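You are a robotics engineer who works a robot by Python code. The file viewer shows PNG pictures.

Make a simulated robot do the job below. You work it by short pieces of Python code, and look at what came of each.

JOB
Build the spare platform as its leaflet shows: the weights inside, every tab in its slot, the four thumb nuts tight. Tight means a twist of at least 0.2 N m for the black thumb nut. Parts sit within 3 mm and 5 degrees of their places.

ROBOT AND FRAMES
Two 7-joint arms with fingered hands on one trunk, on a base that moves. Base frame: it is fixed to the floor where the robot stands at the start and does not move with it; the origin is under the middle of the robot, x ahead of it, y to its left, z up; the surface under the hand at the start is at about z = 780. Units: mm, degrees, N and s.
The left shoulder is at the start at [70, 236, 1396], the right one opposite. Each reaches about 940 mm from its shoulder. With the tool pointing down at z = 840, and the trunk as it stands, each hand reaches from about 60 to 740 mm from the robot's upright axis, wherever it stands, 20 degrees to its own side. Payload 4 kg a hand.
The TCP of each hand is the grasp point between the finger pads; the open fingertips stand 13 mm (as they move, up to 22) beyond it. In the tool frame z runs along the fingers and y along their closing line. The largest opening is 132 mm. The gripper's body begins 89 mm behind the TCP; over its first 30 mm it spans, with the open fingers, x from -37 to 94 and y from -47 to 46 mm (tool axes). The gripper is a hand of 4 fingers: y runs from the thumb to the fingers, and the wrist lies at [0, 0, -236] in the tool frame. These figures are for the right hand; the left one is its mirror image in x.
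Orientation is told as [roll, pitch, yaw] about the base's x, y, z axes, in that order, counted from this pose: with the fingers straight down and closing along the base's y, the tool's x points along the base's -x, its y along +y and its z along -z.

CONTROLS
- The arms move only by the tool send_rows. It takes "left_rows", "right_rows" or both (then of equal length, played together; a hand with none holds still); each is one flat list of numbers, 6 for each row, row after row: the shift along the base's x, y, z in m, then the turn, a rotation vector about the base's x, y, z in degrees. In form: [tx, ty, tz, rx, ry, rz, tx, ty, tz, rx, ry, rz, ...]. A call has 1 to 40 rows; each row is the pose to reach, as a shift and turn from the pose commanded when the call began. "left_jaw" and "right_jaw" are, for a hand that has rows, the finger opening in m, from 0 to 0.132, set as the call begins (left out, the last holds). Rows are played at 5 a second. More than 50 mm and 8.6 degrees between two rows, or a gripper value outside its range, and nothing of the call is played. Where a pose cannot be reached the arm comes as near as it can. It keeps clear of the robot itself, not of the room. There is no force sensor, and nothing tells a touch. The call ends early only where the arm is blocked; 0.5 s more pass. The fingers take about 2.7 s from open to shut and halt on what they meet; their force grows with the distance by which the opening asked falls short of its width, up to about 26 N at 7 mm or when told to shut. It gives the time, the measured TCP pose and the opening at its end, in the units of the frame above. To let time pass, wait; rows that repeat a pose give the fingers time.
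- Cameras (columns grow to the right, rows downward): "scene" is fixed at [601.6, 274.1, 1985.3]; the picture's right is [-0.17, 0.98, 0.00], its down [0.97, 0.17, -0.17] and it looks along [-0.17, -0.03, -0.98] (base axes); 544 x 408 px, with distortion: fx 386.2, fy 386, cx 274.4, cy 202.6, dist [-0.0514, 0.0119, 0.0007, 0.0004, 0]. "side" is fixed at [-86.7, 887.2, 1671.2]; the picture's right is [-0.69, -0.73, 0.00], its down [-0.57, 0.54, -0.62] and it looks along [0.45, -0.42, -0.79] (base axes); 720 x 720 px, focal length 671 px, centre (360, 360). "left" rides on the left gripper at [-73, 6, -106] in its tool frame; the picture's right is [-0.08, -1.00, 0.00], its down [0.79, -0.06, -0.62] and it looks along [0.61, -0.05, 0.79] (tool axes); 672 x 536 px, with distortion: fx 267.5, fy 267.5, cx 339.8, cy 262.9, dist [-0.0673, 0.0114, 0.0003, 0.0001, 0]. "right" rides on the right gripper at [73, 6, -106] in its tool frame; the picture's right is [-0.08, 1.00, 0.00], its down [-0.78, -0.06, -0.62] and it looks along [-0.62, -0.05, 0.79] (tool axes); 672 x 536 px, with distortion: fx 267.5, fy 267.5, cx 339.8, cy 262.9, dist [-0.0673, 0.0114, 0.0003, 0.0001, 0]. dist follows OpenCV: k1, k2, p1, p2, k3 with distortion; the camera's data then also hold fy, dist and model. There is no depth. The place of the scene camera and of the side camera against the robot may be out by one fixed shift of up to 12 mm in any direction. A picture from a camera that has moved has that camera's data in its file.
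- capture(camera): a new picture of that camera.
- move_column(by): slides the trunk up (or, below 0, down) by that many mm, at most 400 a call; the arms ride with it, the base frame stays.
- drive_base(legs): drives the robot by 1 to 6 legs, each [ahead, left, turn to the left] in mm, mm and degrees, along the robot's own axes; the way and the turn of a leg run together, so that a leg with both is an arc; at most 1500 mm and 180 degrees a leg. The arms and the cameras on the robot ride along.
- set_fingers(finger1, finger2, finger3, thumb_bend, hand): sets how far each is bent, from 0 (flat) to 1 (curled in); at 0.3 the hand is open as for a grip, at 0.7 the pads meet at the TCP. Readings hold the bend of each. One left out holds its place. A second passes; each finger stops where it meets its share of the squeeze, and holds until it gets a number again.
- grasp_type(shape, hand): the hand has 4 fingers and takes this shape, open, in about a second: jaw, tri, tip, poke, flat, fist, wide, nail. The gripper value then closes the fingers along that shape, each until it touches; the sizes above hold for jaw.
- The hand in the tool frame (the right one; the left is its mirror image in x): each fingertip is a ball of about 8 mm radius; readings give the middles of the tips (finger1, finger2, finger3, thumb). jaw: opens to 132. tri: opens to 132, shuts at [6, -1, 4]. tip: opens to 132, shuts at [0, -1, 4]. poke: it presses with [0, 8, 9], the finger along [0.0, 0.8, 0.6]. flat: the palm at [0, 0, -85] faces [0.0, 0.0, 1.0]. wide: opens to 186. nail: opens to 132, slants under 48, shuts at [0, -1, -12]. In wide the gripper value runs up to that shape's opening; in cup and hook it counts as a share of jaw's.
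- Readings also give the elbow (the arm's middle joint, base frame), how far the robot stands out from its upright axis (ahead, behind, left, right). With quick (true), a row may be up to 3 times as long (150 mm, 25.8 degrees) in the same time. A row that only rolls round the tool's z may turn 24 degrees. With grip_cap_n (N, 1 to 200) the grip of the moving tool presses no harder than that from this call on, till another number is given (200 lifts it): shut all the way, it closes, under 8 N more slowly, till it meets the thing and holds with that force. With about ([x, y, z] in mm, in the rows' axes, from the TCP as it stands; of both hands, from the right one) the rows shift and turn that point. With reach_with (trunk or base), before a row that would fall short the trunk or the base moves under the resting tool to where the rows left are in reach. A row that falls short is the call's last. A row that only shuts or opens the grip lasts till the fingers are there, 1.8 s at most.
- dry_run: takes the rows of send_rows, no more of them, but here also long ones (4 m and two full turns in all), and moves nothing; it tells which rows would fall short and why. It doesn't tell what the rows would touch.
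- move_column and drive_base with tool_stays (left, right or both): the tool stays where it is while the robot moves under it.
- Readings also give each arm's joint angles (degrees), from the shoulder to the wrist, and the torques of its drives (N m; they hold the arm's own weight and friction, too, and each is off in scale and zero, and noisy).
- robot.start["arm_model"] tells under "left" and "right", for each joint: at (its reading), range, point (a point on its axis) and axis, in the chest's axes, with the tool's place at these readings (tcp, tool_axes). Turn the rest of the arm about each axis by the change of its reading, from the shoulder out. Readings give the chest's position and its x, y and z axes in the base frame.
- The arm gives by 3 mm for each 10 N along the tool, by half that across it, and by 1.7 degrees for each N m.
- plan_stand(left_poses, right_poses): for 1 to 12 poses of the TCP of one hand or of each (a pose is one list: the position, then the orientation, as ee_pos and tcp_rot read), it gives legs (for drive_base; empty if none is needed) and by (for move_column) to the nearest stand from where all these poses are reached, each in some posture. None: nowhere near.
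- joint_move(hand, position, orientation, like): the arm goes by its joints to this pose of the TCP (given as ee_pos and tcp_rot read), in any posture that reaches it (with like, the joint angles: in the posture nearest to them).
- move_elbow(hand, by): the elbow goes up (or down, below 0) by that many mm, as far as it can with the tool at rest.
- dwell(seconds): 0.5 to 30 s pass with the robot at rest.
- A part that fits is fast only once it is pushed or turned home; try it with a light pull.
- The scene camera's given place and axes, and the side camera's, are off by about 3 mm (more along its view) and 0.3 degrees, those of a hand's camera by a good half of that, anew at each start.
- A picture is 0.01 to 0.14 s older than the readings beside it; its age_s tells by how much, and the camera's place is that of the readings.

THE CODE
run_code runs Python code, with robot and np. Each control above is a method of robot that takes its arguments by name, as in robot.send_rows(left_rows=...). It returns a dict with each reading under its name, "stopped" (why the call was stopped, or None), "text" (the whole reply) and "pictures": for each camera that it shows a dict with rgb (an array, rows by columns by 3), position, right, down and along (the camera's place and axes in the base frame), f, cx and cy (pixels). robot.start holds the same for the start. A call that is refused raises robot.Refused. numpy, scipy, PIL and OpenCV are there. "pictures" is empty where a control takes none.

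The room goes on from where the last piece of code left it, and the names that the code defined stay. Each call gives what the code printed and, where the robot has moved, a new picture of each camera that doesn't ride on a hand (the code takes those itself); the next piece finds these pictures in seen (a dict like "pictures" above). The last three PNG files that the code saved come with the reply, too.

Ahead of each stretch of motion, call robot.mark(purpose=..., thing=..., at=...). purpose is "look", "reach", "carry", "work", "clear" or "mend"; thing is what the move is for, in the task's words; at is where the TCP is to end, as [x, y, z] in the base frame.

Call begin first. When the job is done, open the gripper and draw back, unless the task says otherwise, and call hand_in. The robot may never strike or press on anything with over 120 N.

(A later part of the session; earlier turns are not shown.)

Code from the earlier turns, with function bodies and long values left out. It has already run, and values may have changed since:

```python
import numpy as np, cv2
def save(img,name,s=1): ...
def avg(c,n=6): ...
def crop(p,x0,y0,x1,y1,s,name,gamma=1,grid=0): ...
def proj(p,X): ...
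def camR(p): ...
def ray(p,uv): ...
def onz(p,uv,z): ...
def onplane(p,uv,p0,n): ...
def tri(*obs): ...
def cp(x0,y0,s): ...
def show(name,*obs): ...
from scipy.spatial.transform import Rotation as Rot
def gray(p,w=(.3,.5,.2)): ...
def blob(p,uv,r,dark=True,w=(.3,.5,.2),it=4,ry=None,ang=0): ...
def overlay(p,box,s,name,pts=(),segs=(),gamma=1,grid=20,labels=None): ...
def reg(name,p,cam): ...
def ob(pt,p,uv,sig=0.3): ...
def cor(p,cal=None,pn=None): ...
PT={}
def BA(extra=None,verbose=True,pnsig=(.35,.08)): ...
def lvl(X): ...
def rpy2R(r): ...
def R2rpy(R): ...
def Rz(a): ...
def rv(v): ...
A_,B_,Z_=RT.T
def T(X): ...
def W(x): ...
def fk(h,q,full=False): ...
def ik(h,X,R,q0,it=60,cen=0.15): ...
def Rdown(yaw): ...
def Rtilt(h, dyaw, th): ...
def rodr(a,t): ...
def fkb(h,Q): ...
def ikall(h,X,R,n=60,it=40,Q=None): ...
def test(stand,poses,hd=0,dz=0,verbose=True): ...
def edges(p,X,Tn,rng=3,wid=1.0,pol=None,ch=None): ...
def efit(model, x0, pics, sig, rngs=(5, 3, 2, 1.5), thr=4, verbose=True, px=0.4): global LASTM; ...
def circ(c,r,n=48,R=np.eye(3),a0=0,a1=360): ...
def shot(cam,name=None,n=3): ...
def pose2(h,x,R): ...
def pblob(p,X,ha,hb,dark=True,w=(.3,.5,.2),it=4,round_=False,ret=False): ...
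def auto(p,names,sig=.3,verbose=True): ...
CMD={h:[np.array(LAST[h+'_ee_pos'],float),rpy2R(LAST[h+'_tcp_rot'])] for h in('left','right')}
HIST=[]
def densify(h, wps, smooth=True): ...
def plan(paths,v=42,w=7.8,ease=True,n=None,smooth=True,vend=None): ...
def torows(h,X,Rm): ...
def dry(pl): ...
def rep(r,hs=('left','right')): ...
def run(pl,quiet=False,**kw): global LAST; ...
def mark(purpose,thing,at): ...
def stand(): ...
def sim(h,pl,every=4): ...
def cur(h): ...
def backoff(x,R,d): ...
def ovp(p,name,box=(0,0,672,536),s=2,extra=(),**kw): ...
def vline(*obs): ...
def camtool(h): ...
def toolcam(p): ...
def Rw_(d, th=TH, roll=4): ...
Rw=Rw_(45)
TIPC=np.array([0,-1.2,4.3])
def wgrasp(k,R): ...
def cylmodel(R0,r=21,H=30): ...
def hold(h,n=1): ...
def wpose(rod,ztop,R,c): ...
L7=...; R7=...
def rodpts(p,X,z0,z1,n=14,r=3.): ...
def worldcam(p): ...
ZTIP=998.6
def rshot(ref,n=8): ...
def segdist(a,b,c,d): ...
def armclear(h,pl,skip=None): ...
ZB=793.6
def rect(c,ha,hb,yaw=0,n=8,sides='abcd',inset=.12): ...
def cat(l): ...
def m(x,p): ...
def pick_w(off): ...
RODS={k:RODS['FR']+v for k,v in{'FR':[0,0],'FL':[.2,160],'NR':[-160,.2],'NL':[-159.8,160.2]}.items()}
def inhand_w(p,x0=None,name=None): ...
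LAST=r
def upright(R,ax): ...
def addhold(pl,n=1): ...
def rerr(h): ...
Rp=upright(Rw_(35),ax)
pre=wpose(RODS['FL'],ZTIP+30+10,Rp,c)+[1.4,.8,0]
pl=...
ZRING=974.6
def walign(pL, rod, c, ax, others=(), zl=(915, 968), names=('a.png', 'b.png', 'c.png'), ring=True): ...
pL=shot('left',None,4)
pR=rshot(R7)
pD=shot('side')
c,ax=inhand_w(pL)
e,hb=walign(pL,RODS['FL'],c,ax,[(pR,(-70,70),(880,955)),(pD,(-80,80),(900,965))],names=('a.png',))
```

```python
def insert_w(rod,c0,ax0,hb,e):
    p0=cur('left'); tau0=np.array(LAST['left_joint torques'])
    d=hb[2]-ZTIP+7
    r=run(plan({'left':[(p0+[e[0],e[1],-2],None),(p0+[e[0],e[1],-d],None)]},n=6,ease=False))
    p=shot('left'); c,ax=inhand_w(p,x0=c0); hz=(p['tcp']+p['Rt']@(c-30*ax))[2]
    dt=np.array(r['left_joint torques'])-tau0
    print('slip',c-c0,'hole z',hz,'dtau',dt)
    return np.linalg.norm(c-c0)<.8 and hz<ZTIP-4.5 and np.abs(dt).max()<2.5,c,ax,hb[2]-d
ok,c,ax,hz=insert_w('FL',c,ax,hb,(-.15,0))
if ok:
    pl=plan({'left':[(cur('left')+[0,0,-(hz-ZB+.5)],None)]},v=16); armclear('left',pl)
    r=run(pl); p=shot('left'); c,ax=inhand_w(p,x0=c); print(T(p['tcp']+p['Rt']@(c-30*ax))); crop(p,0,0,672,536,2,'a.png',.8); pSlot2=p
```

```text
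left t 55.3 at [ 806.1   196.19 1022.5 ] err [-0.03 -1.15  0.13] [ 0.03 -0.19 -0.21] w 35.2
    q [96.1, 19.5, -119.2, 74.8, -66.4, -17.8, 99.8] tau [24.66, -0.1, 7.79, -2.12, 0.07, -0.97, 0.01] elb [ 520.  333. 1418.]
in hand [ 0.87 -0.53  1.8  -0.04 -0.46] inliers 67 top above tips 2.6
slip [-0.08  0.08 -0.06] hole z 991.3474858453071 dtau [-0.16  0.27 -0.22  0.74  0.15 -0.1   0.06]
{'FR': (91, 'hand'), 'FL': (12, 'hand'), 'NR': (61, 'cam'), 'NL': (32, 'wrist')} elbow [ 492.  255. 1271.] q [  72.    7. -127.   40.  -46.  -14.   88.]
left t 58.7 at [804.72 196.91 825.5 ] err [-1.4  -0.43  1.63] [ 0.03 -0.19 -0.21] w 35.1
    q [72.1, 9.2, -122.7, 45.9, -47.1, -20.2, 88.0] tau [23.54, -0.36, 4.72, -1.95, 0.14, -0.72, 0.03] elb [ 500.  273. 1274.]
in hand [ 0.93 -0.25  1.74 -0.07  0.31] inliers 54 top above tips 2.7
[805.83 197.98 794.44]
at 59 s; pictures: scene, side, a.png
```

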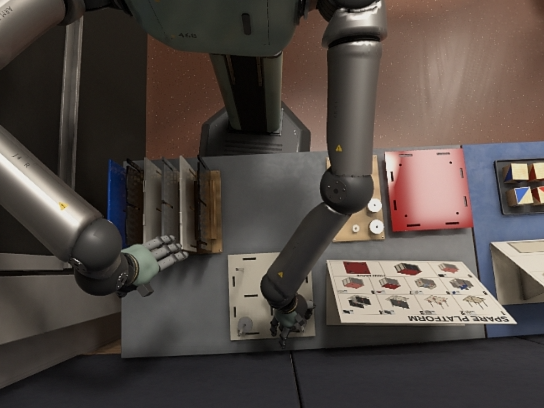

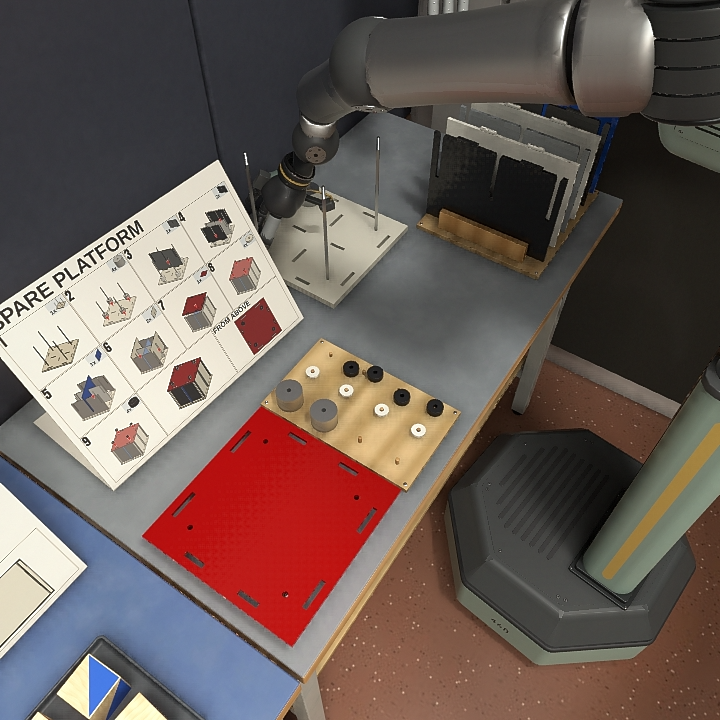

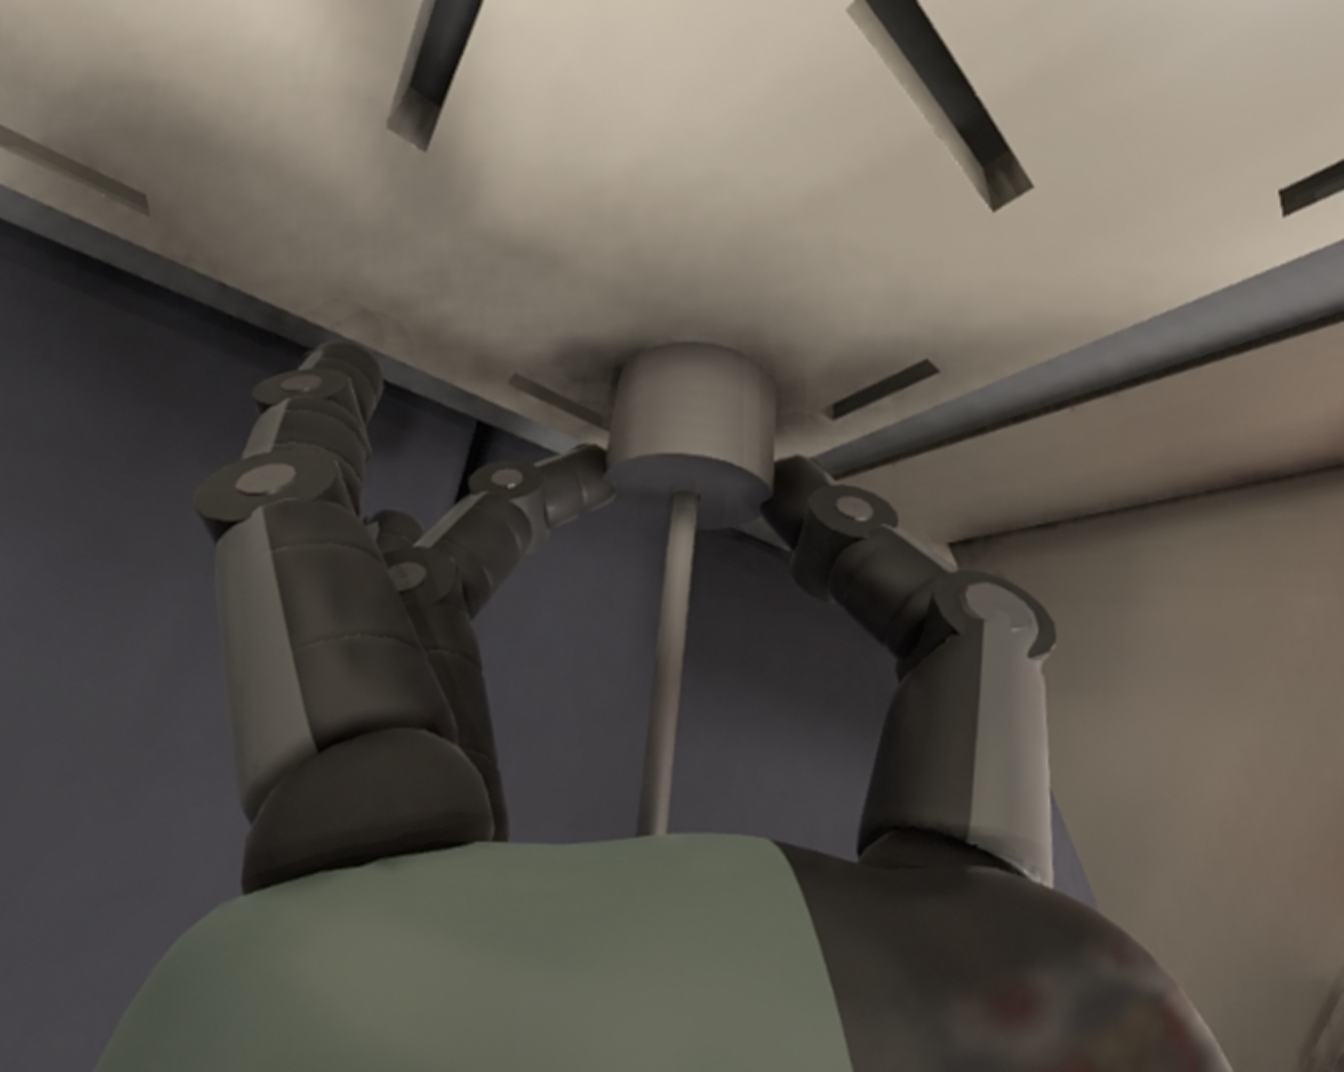

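```python
mark('clear','weight',cur('left')+[0,0,240])
r=run(plan({'left':[(cur('left')+[0,0,-.5],None)]},n=1),left_jaw=.060,quiet=True)
DEP=11
def wgrasp(k,R): return T(PT[k])+[0,0,-DEP]-T(R@TIPC)
g=wgrasp('w3',Rw)+[.3,1.8,0]; p0=cur('left')
pl=addhold(plan({'left':[(p0+[-8,-5,60],None),(p0+[-15,-10,210],None),((715,230,1065),Rw_(36)),((610,330,1020),Rw_(40)),((510,425,915),Rw),(g+[0,0,35],Rw),(g,Rw)]}))
armclear('left',pl); t=dry(pl); print(t[:30]); assert t.startswith('every')
mark('reach','weight',g)
r=run(pl)
pL=shot('left'); c,ax=inhand_w(pL,x0=TIPC+DEP*(pL['Rt'].T@Z_),name='a.png'); off=T(pL['Rt']@(c-TIPC))-[0,0,DEP]; print('off',off)
```

```text
{'FR': (91, 'hand'), 'FL': (15, 'hand'), 'NR': (51, 'cam'), 'NL': (38, 'wrist')} elbow [ 371.  554. 1319.] q [  72.   61. -141.  112.  -18.  -59.   85.]
every row is in reach
left fin
left t 65.5 at [471.6  446.31 812.7 ] err [-2.36  0.97  1.74] [ 0.04 -0.08 -0.32] w 59.9
    q [57.8, 68.7, -124.1, 114.0, -13.7, -62.1, 70.8] tau [7.51, 5.71, 4.39, 3.6, 0.35, -0.53, 0.01] elb [ 328.  581. 1301.]
in hand [ 4.62  1.39 -4.59  0.01  0.01] inliers 78 top above tips 10.2
off [ 0.87 -1.78 -0.84]
at 66 s; pictures: scene, side, a.png
```

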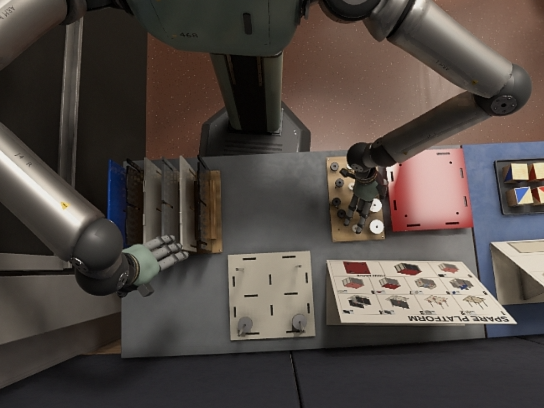

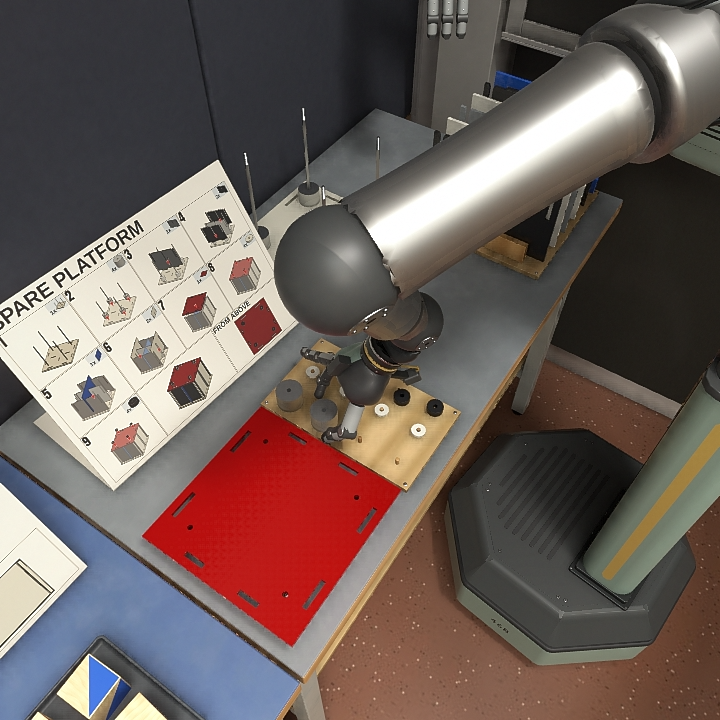

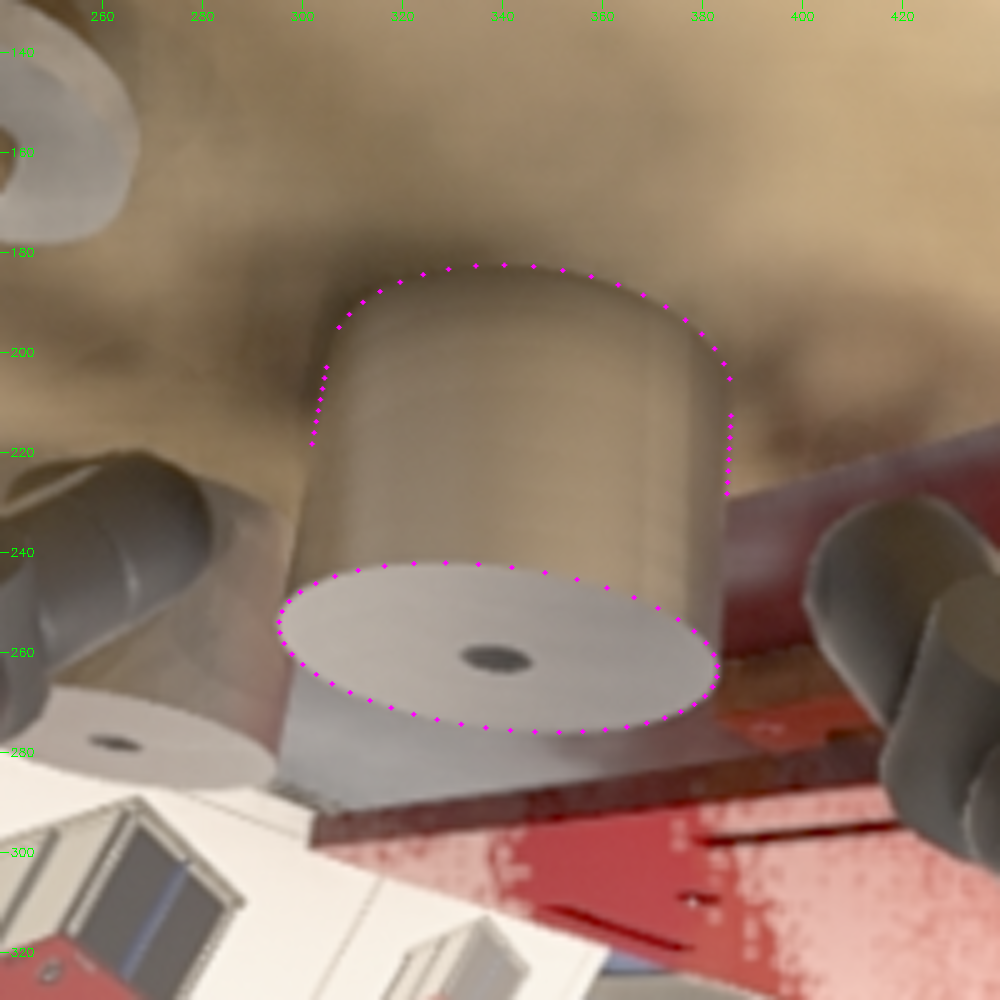

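```python
def pick_w(off):
    r=run(plan({'left':[(cur('left')+.7*off,None)]},n=1),left_jaw=0.0,quiet=True)
    p=shot('left'); c,ax=inhand_w(p,x0=TIPC+DEP*(p['Rt'].T@Z_))
    X=CMD['left'][0]+np.outer([2,6,12,22,34],Z_)
    r=run({'left':(X,np.array([CMD['left'][1]]*5))})
    p=shot('left'); c,ax=inhand_w(p,x0=c,name='a.png'); print(c,T(p['Rt']@ax)*57.3); return c,ax
mark('carry','weight',[*RODS['NR'],819])
c,ax=pick_w(off)
Rp=upright(Rw_(-58),ax); pre=wpose(RODS['NR'],ZTIP+30+10,Rp,c)+[1.4,.8,0]
pl=addhold(plan({'left':[(cur('left')+[12,-8,24],None),((545,380,950),Rw_(20)),((610,260,1045),Rw_(-15)),((640,130,1062),Rw_(-45)),(pre,Rp)]},v=38))
print(len(pl['left'][0]),dry(pl)[:300])
pl2={'left':(np.vstack([pl['left'][0],W(pre)+np.outer(np.linspace(0,-215,10),Z_)]),np.concatenate([pl['left'][1],[Rp]*10]))}
armclear('left',pl2); print(dry(pl2)[:300])
```

```text
in hand [ 6.22 -0.47 -5.11  0.01 -0.  ] inliers 72 top above tips 11.3
left t 68.2 at [473.23 442.66 844.8 ] err [-1.34 -1.44  0.43] [-0.09 -0.07 -0.27] w 36.6
    q [58.9, 72.9, -119.5, 119.7, -22.2, -63.7, 73.8] tau [7.85, 6.4, 5.33, 4.61, 0.36, -0.95, 0.0] elb [ 318.  594. 1318.]
in hand [ 5.81 -0.82 -5.36  0.04 -1.06] inliers 74 top above tips 11.3
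[ 5.81 -0.82 -5.36] [-1.06 -0.04 57.29]
18 every row is in reach
left fingertips at the last pose, as now bent (base frame): [[545.0, 134.0, 1023.0], [603.0, 162.0, 1030.0], [574.0, 107.0, 1046.0], [640.0, 199.0, 1027.0]]
{'FR': (148, 'hand'), 'FL': (166, 'hand'), 'NR': (15, 'hand'), 'NL': (22, 'wrist')} elbow [ 466.  386. 1249.] q [  64.   29. -109.   78.  -24.   -9.   -8.]
every row is in reach
left fingertips at the last pose, as now bent (base frame): [[545.0, 134.0, 808.0], [603.0, 162.0, 815.0], [574.0, 107.0, 831.0], [640.0, 199.0, 812.0]]
at 68 s; pictures: scene, side, a.png
```

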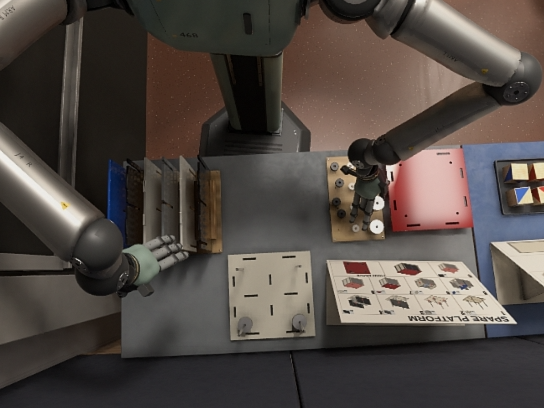

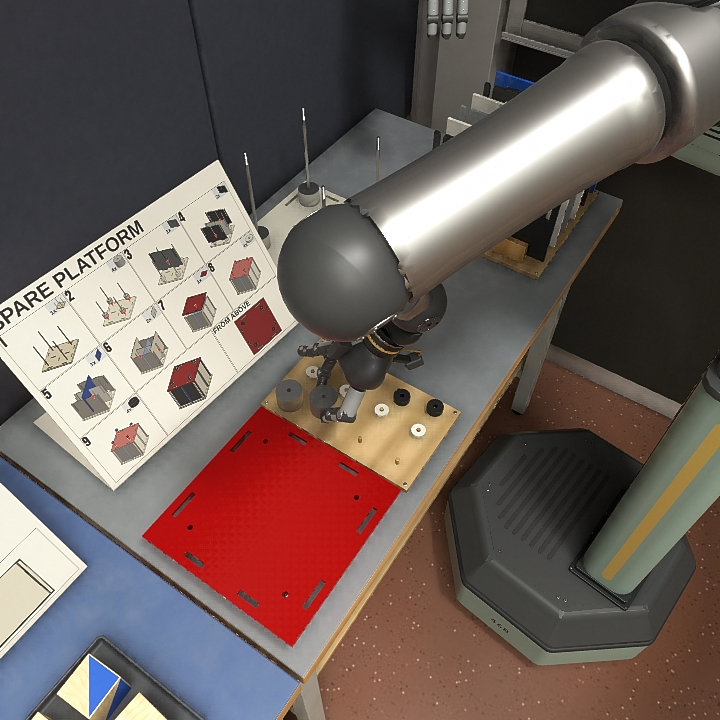

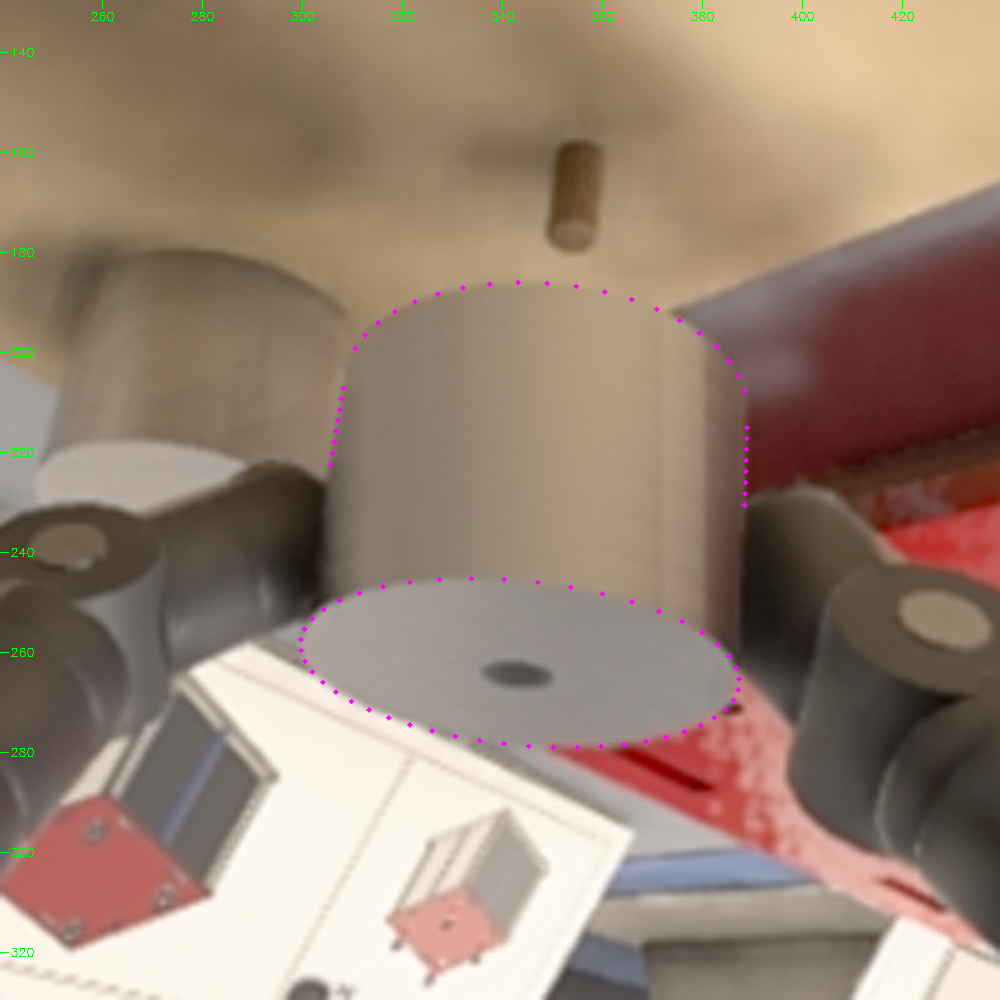

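```python
r=run(pl)
pL=shot('left',None,4); pR=rshot(R7); pD=shot('side')
c,ax=inhand_w(pL,x0=c); print(T(pL['Rt']@ax)*57.3)
e1,hb=walign(pL,RODS['NR'],c,ax,[],names=())
e,hb=walign(pL,RODS['NR'],c,ax,[(pR,(-70,70),(880,955)),(pD,(-80,80),(900,965))])
```

```text
left t 72.1 at [ 642.67   38.37 1030.8 ] err [-2.22 -1.33 -0.31] [-0.04  0.15 -0.21] w 36.8
    q [84.9, 39.2, -100.2, 106.5, -47.6, -11.7, 11.5] tau [19.98, 0.62, 10.74, 1.61, 1.59, -0.13, -0.03] elb [ 482.  446. 1362.]
in hand [ 5.92 -0.8  -4.84 -0.03  0.56] inliers 72 top above tips 10.9
[ 0.56  0.03 57.3 ]
fit [646.85  36.78  -1.04   0.83  -0.15   3.08] +- [1.71 1.61 1.71 1.61 0.7  0.06] n [31] med px 0.07
hole [ 643.81   37.56 1007.75] rod [646.85  36.78] rod-hole [ 3.04 -0.78]
fit [646.69  36.4   -1.6    1.1    0.61   3.13   2.58   3.01] +- [0.08 0.18 0.13 0.13 0.14 0.06 0.07 0.16] n [31, 51, 46] med px 0.09
hole [ 643.25   37.84 1008.51] rod [646.69  36.4 ] rod-hole [ 3.44 -1.44]
at 72 s; pictures: scene, side, a.png, b.png, c.png
```

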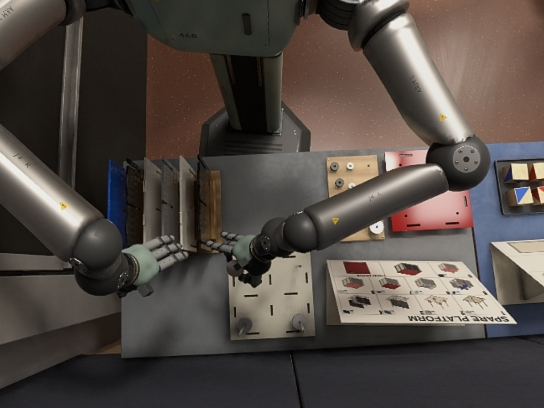

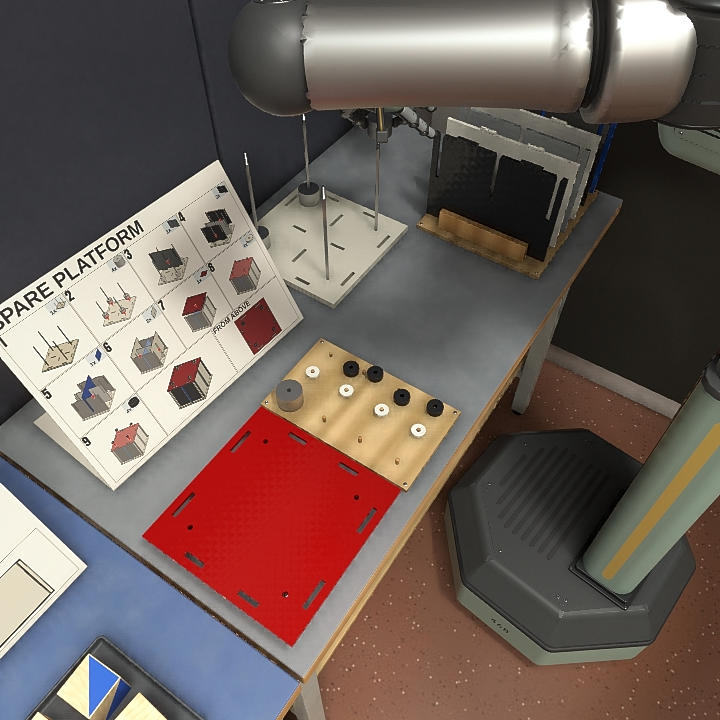

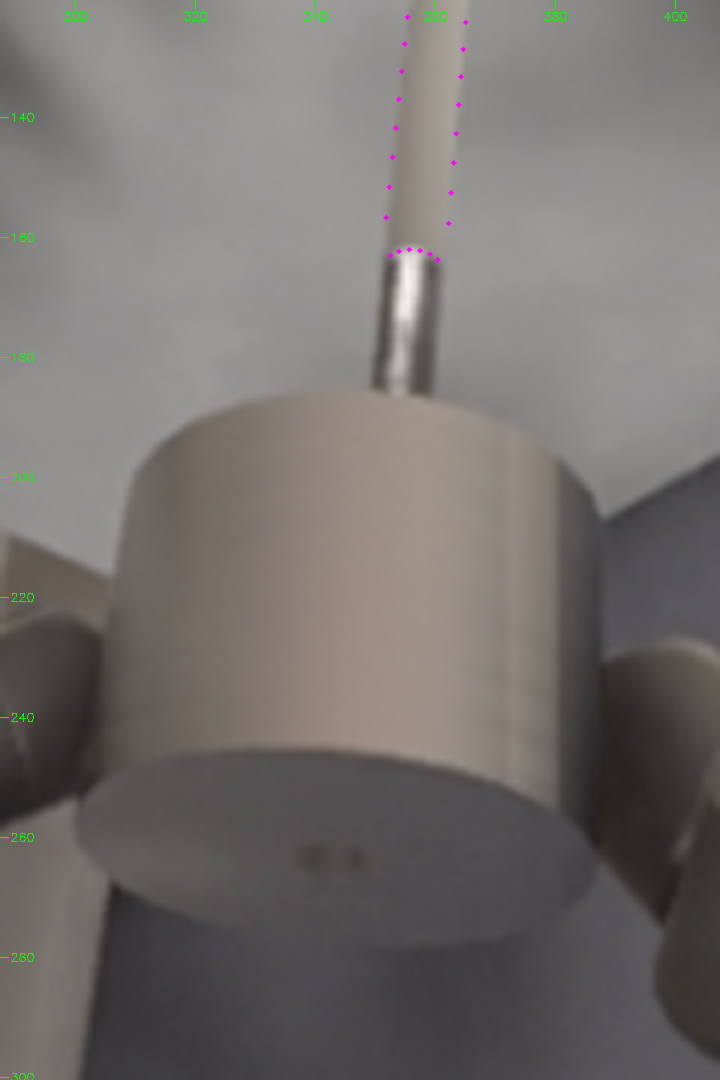

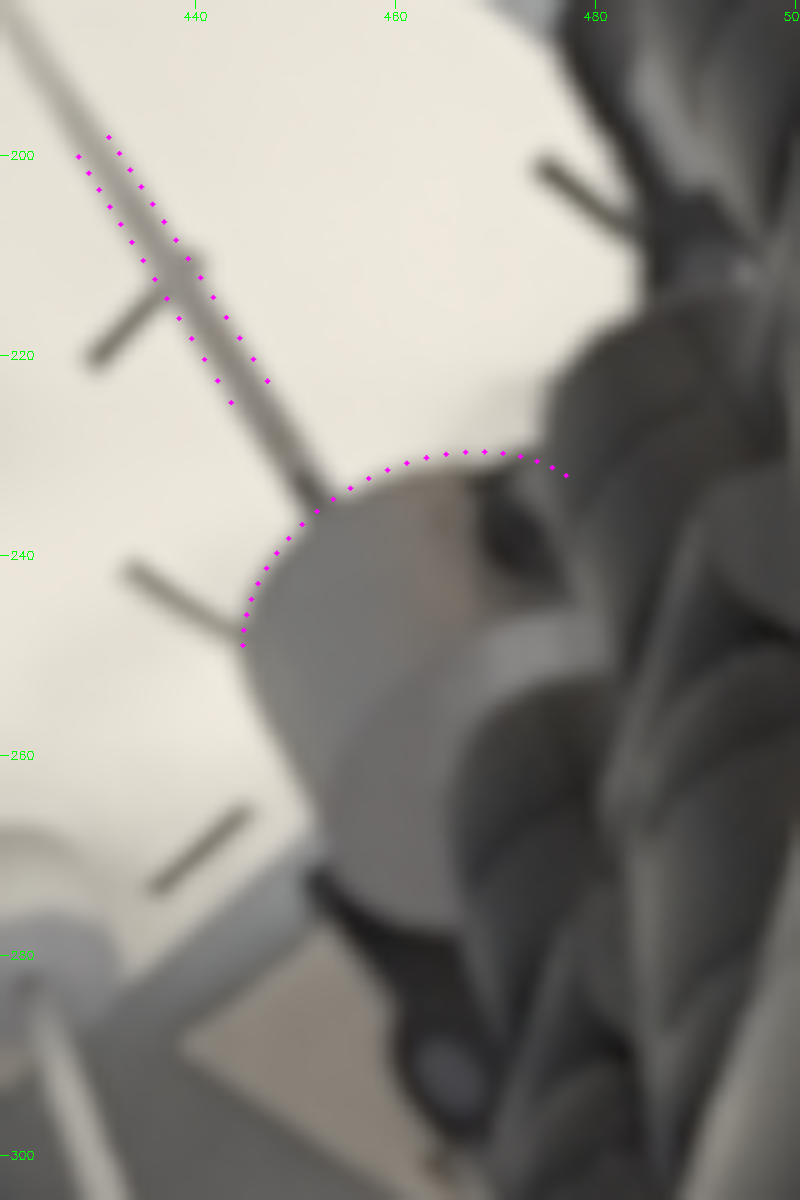

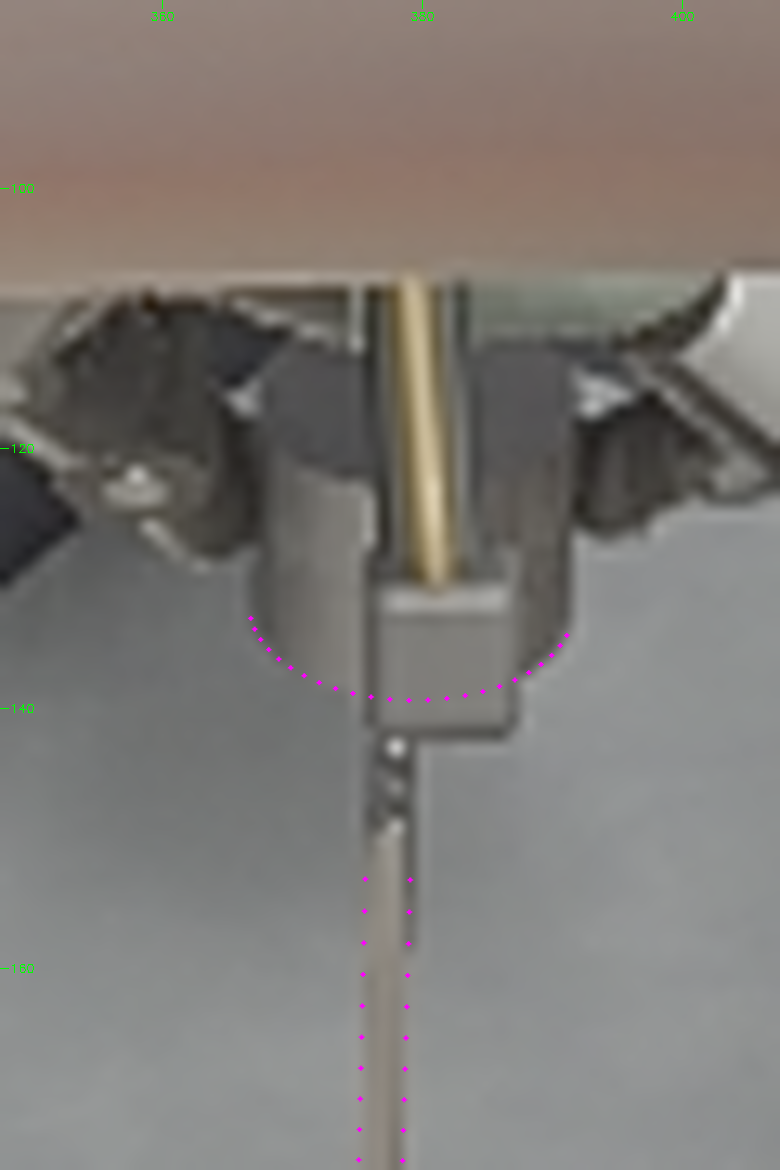

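```python
r=run(plan({'left':[(cur('left')+[3.0,-1.1,-2],None),(cur('left')+[3.0,-1.1,-6],None)]},n=3,ease=False))
pL=shot('left',None,4); pR=rshot(R7); pD=shot('side')
c,ax=inhand_w(pL,x0=c)
e1,hb=walign(pL,RODS['NR'],c,ax,[],zl=(950,984),names=())
e,hb=walign(pL,RODS['NR'],c,ax,[(pR,(-40,80),(880,955))],zl=(950,984))
```

```text
left t 73.1 at [ 644.29   37.8  1025.  ] err [-3.6  -0.8  -0.11] [-0.04  0.15 -0.21] w 36.8
    q [84.3, 38.8, -100.3, 105.3, -47.0, -11.6, 10.6] tau [19.94, -0.5, 10.79, 1.16, 1.56, -0.1, 0.02] elb [ 485.  440. 1361.]
in hand [ 6.02 -0.88 -4.76 -0.    0.62] inliers 75 top above tips 10.9
fit [645.98  36.41  -0.19   1.18  -0.16   2.96] +- [1.44 1.81 1.44 1.81 0.7  0.05] n [34] med px 0.1
hole [ 646.38   37.29 1001.91] rod [645.98  36.41] rod-hole [-0.39 -0.87]
fit [647.33  38.85   1.76   2.72  -1.06   2.94   2.6 ] +- [0.11 0.36 0.2  0.24 0.3  0.04 0.07] n [34, 51] med px 0.07
hole [ 648.33   38.82 1001.01] rod [647.33  38.85] rod-hole [-1.    0.03]
at 73 s; pictures: scene, side, a.png, b.png
```

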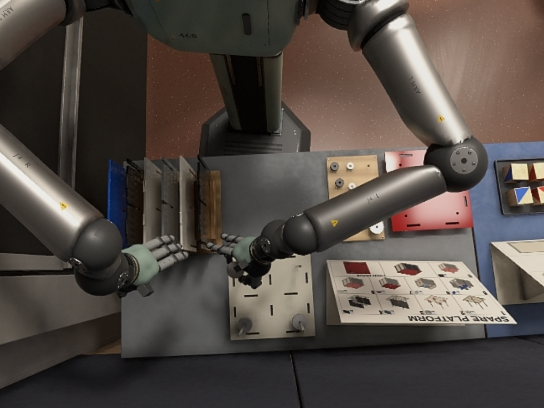

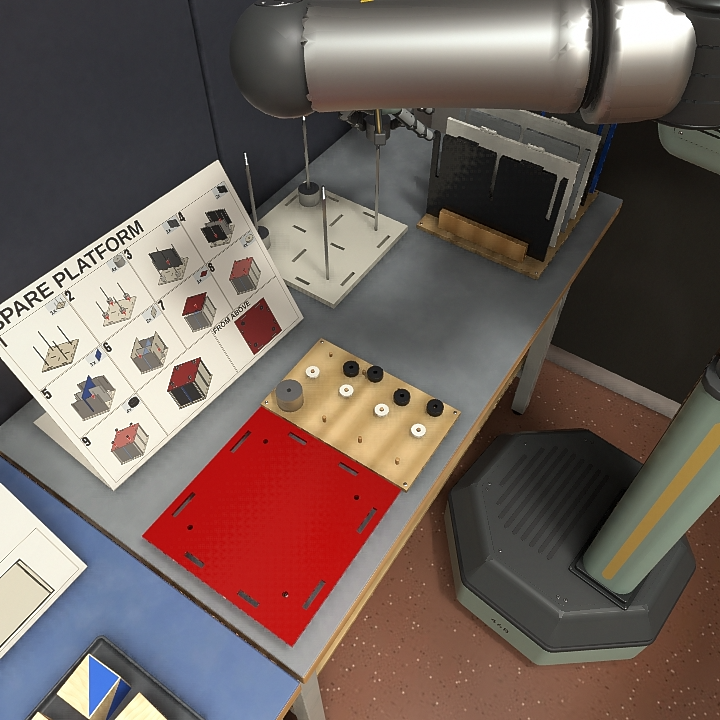

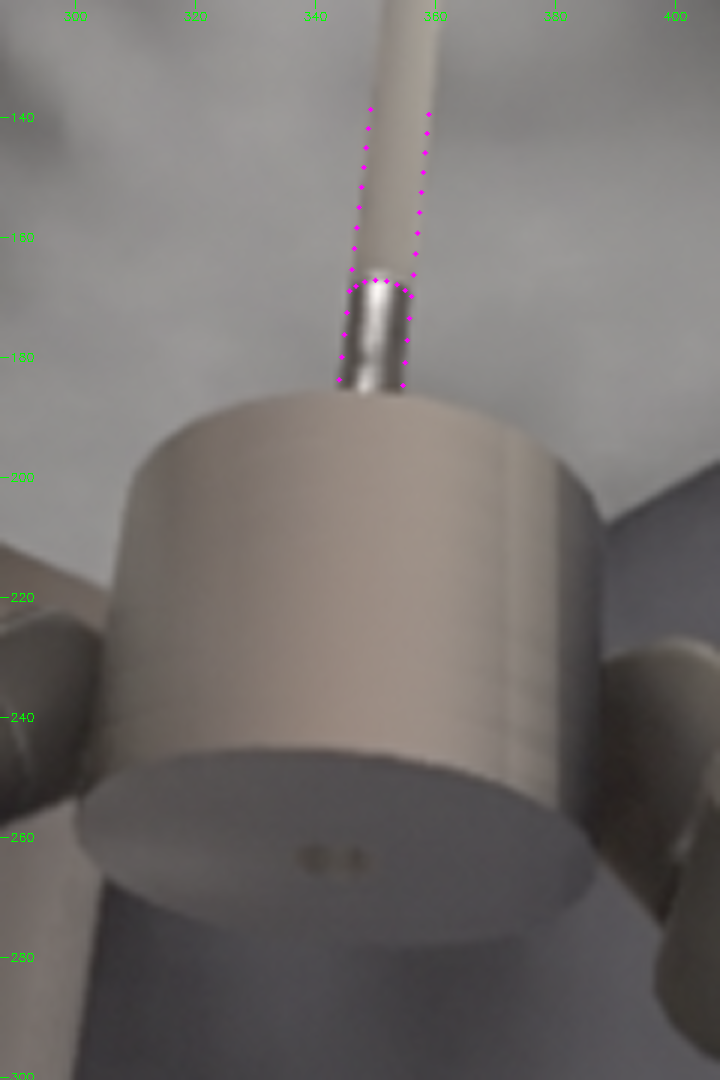

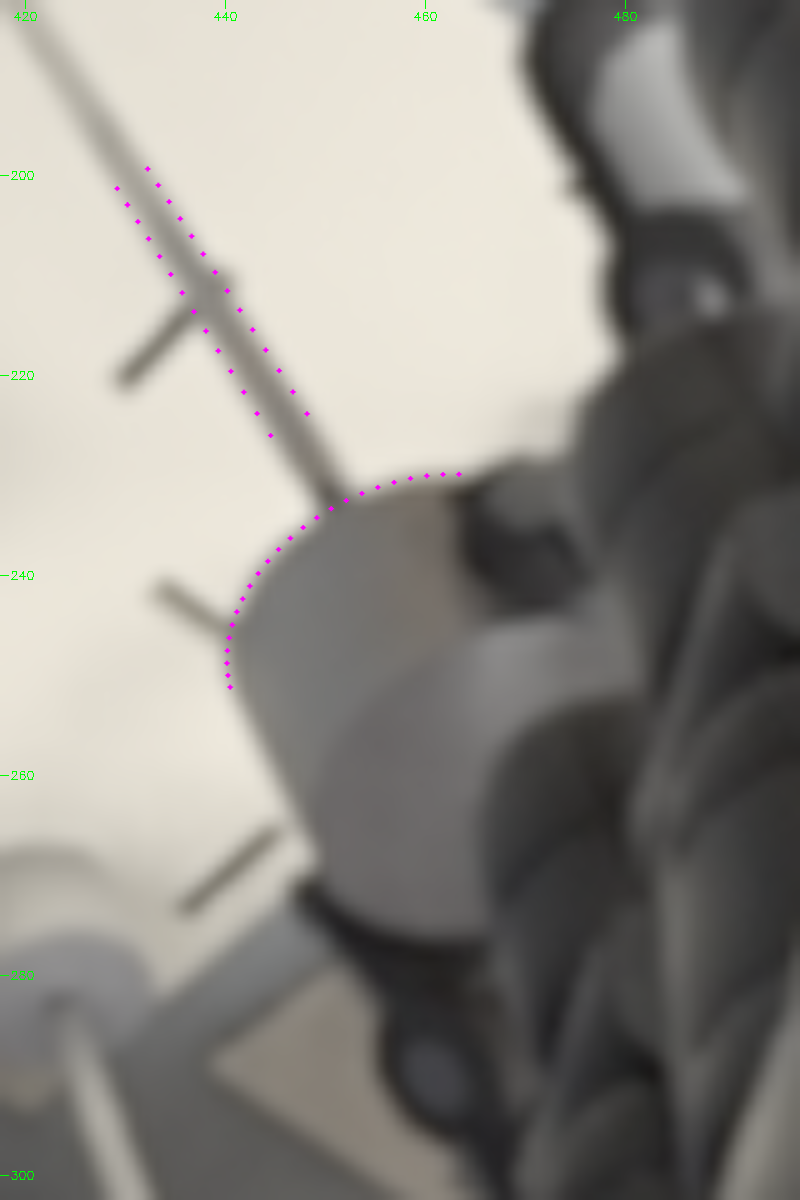

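```python
hb[2]=1001.8
ok,c,ax,hz=insert_w('NR',c,ax,hb,(-.5,-.35))
if ok:
    pl=plan({'left':[(cur('left')+[0,0,-(hz-ZB+.3)],None)]},v=16); armclear('left',pl)
    r=run(pl); p=shot('left'); c,ax=inhand_w(p,x0=c); print(T(p['tcp']+p['Rt']@(c-30*ax))); crop(p,0,0,672,536,2,'a.png',.8); pSlot3=p
```

```text
left t 74.7 at [ 647.6    34.79 1021.  ] err [ 0.21 -3.46  6.09] [-0.37 -0.08 -0.11] w 36.8
    q [83.6, 38.4, -100.4, 104.4, -46.1, -11.9, 9.9] tau [15.21, -0.09, 6.51, 1.29, -0.01, 0.27, -0.03] elb [ 483.  443. 1357.]
in hand [ 7.19 -0.85 -5.04  4.12  3.48] inliers 67 top above tips 11.8
slip [ 1.17  0.03 -0.28] hole z 999.0580365534116 dtau [-4.73  0.41 -4.28  0.13 -1.57  0.37 -0.05]
at 75 s; pictures: scene, side
```

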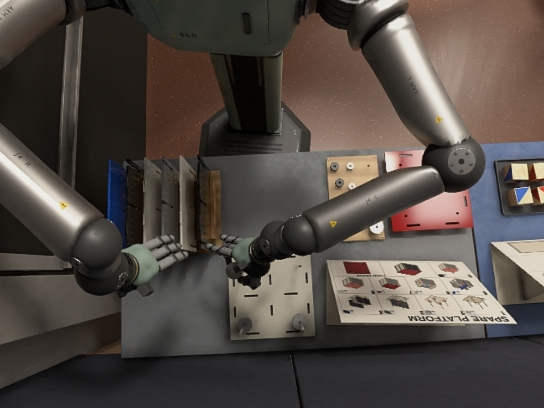

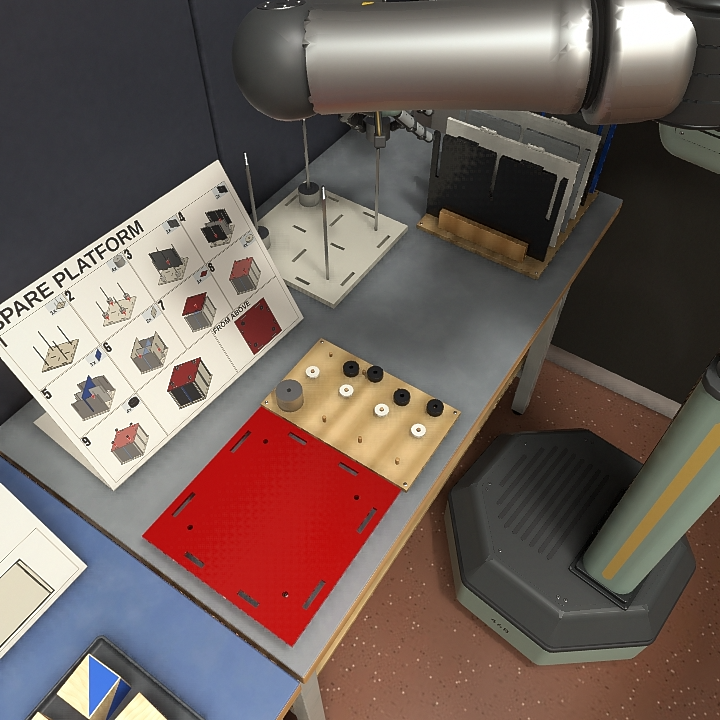

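```python
pL=shot('left',None,4); pR=rshot(R7); pD=shot('side')
c,ax=inhand_w(pL,x0=c,name='c.png'); print(T(pL['Rt']@ax)*57.3)
e1,hb=walign(pL,RODS['NR'],c,ax,[],zl=(950,980),names=('a.png',))
crop(pR,420,190,500,300,10,'b.png',.7,10)
```

```text
in hand [ 7.15 -0.86 -5.01  4.14  3.49] inliers 67 top above tips 11.7
[ 3.48 -4.13 57.04]
fit [644.79  39.12   1.02  -1.51   0.22   2.87] +- [1.69 2.09 1.69 2.09 0.73 0.05] n [32] med px 0.07
hole [649.85  33.09 999.23] rod [644.79  39.12] rod-hole [-5.06  6.03]
at 75 s; pictures: c.png, a.png, b.png
```

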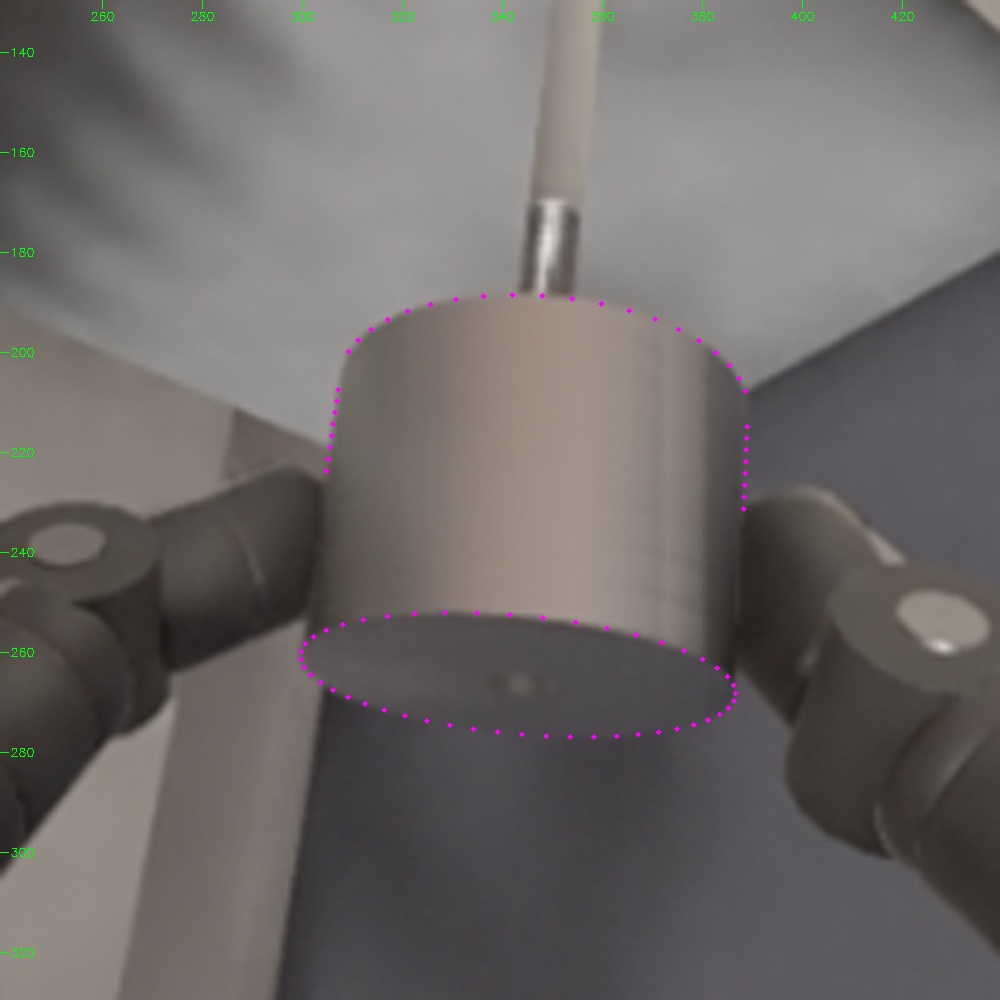

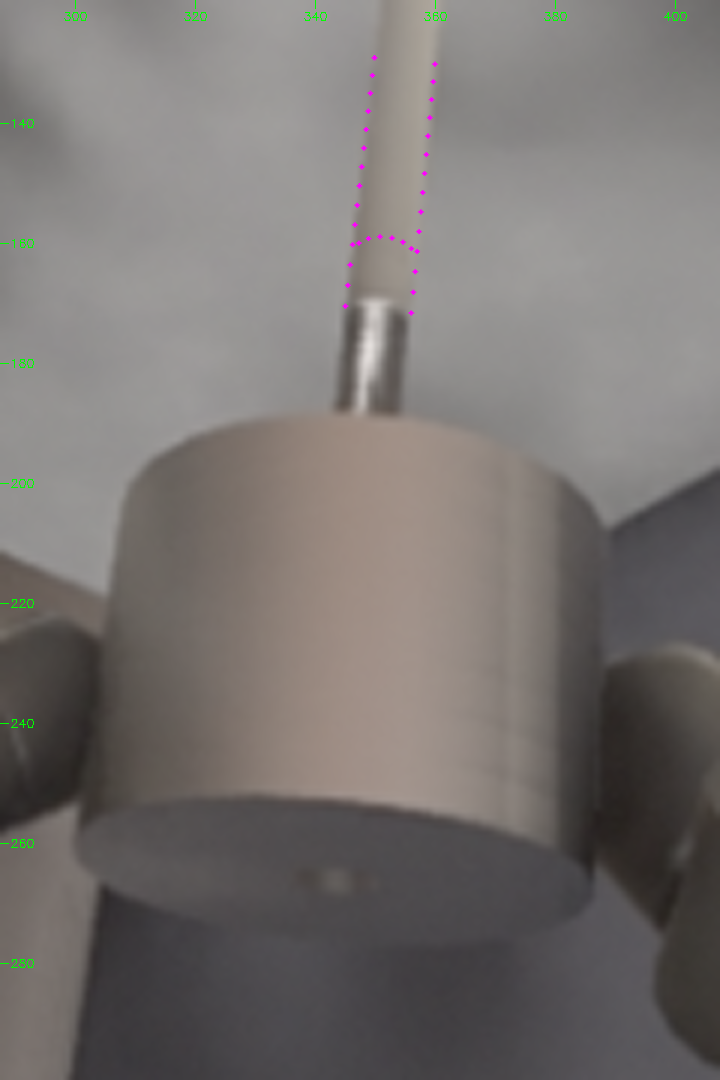

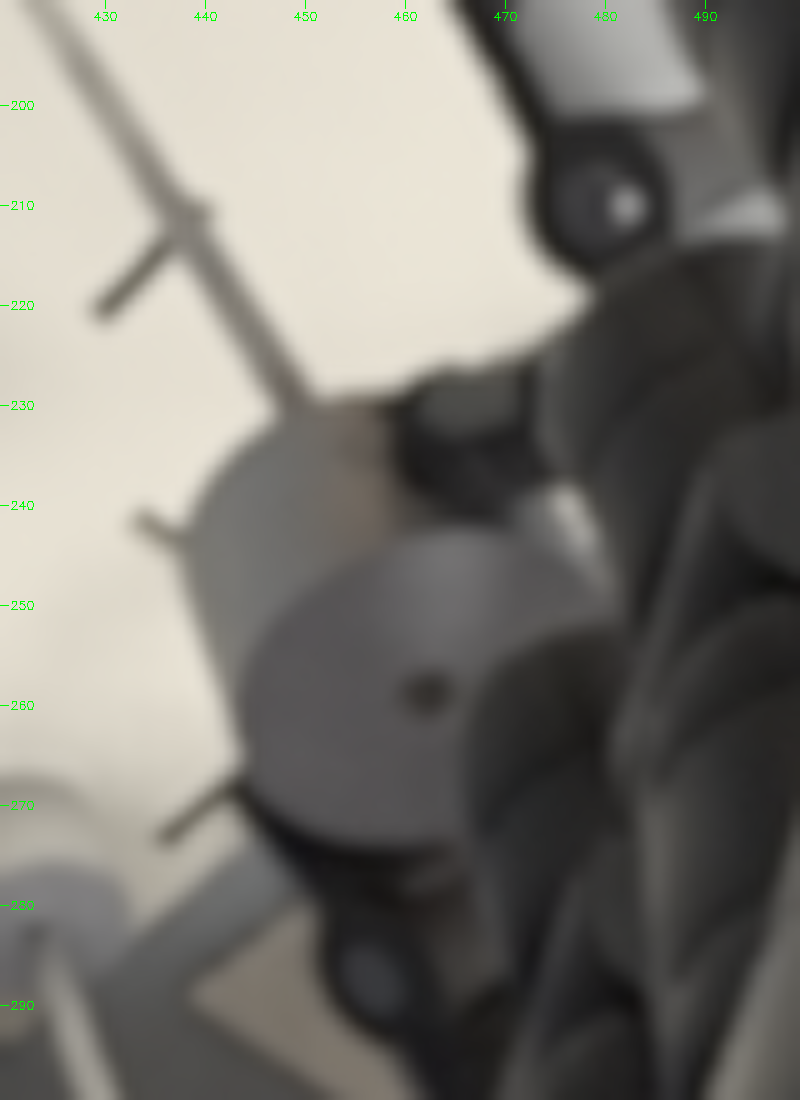

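```python
def contactfit(pL,c,ax,TL=24.,name='a.png'):
    qL=worldcam(pL); hole=pL['tcp']+pL['Rt']@(c-30*ax)
    def m(x,p):
        X=hole+W([x[0],x[1],0]); v=p['position']-X; az=np.degrees(np.arctan2(v[1],v[0]))
        return cat([rodpts(p,X,hole[2]-50,hole[2]-14,r=x[2]),circ(X-[0,0,TL],3,8,a0=az-55,a1=az+70)])
    x=efit(m,[0,0,3],[qL],[3,3,.3],rngs=(4,2.5,1.5),thr=1.2,px=.25)
    overlay(pL,(310,120,390,210),9,name,pts=proj(qL,m(x,qL)[0]),gamma=.7); return x
x=contactfit(pL,c,ax)
# thread length from the first close view
qL=worldcam(L7); X=W([*(T(L7['tcp']+L7['Rt']@(inhand_w(L7)[0]-30*inhand_w(L7)[1]))[:2]+[1.76,2.78]),0])
def m(x,p):
    v=p['position']-X; az=np.degrees(np.arctan2(v[1],v[0]))
    return cat([circ(X+[0,0,x[0]],3,8,a0=az-55,a1=az+70),circ(X+[0,0,x[1]],3,5,a0=az-25,a1=az+35)])
x2=efit(m,[974.6,998.6],[qL],[2,2],rngs=(3,2,1.5),thr=1.2)
overlay(L7,(330,120,390,190),12,'b.png',pts=proj(qL,m(x2,qL)[0]),gamma=.6)
```

```text
fit [-1.13  0.05  2.97] +- [0.07 0.1  0.04] n [36] med px 0.11
in hand [ 4.05 -0.02 -2.39 -0.14  0.32] inliers 77 top above tips 7.9
in hand [ 4.05 -0.02 -2.39 -0.14  0.32] inliers 77 top above tips 7.9
fit [975.77 999.13] +- [0.2  0.25] n [11] med px 0.5
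at 75 s; pictures: a.png, b.png
```

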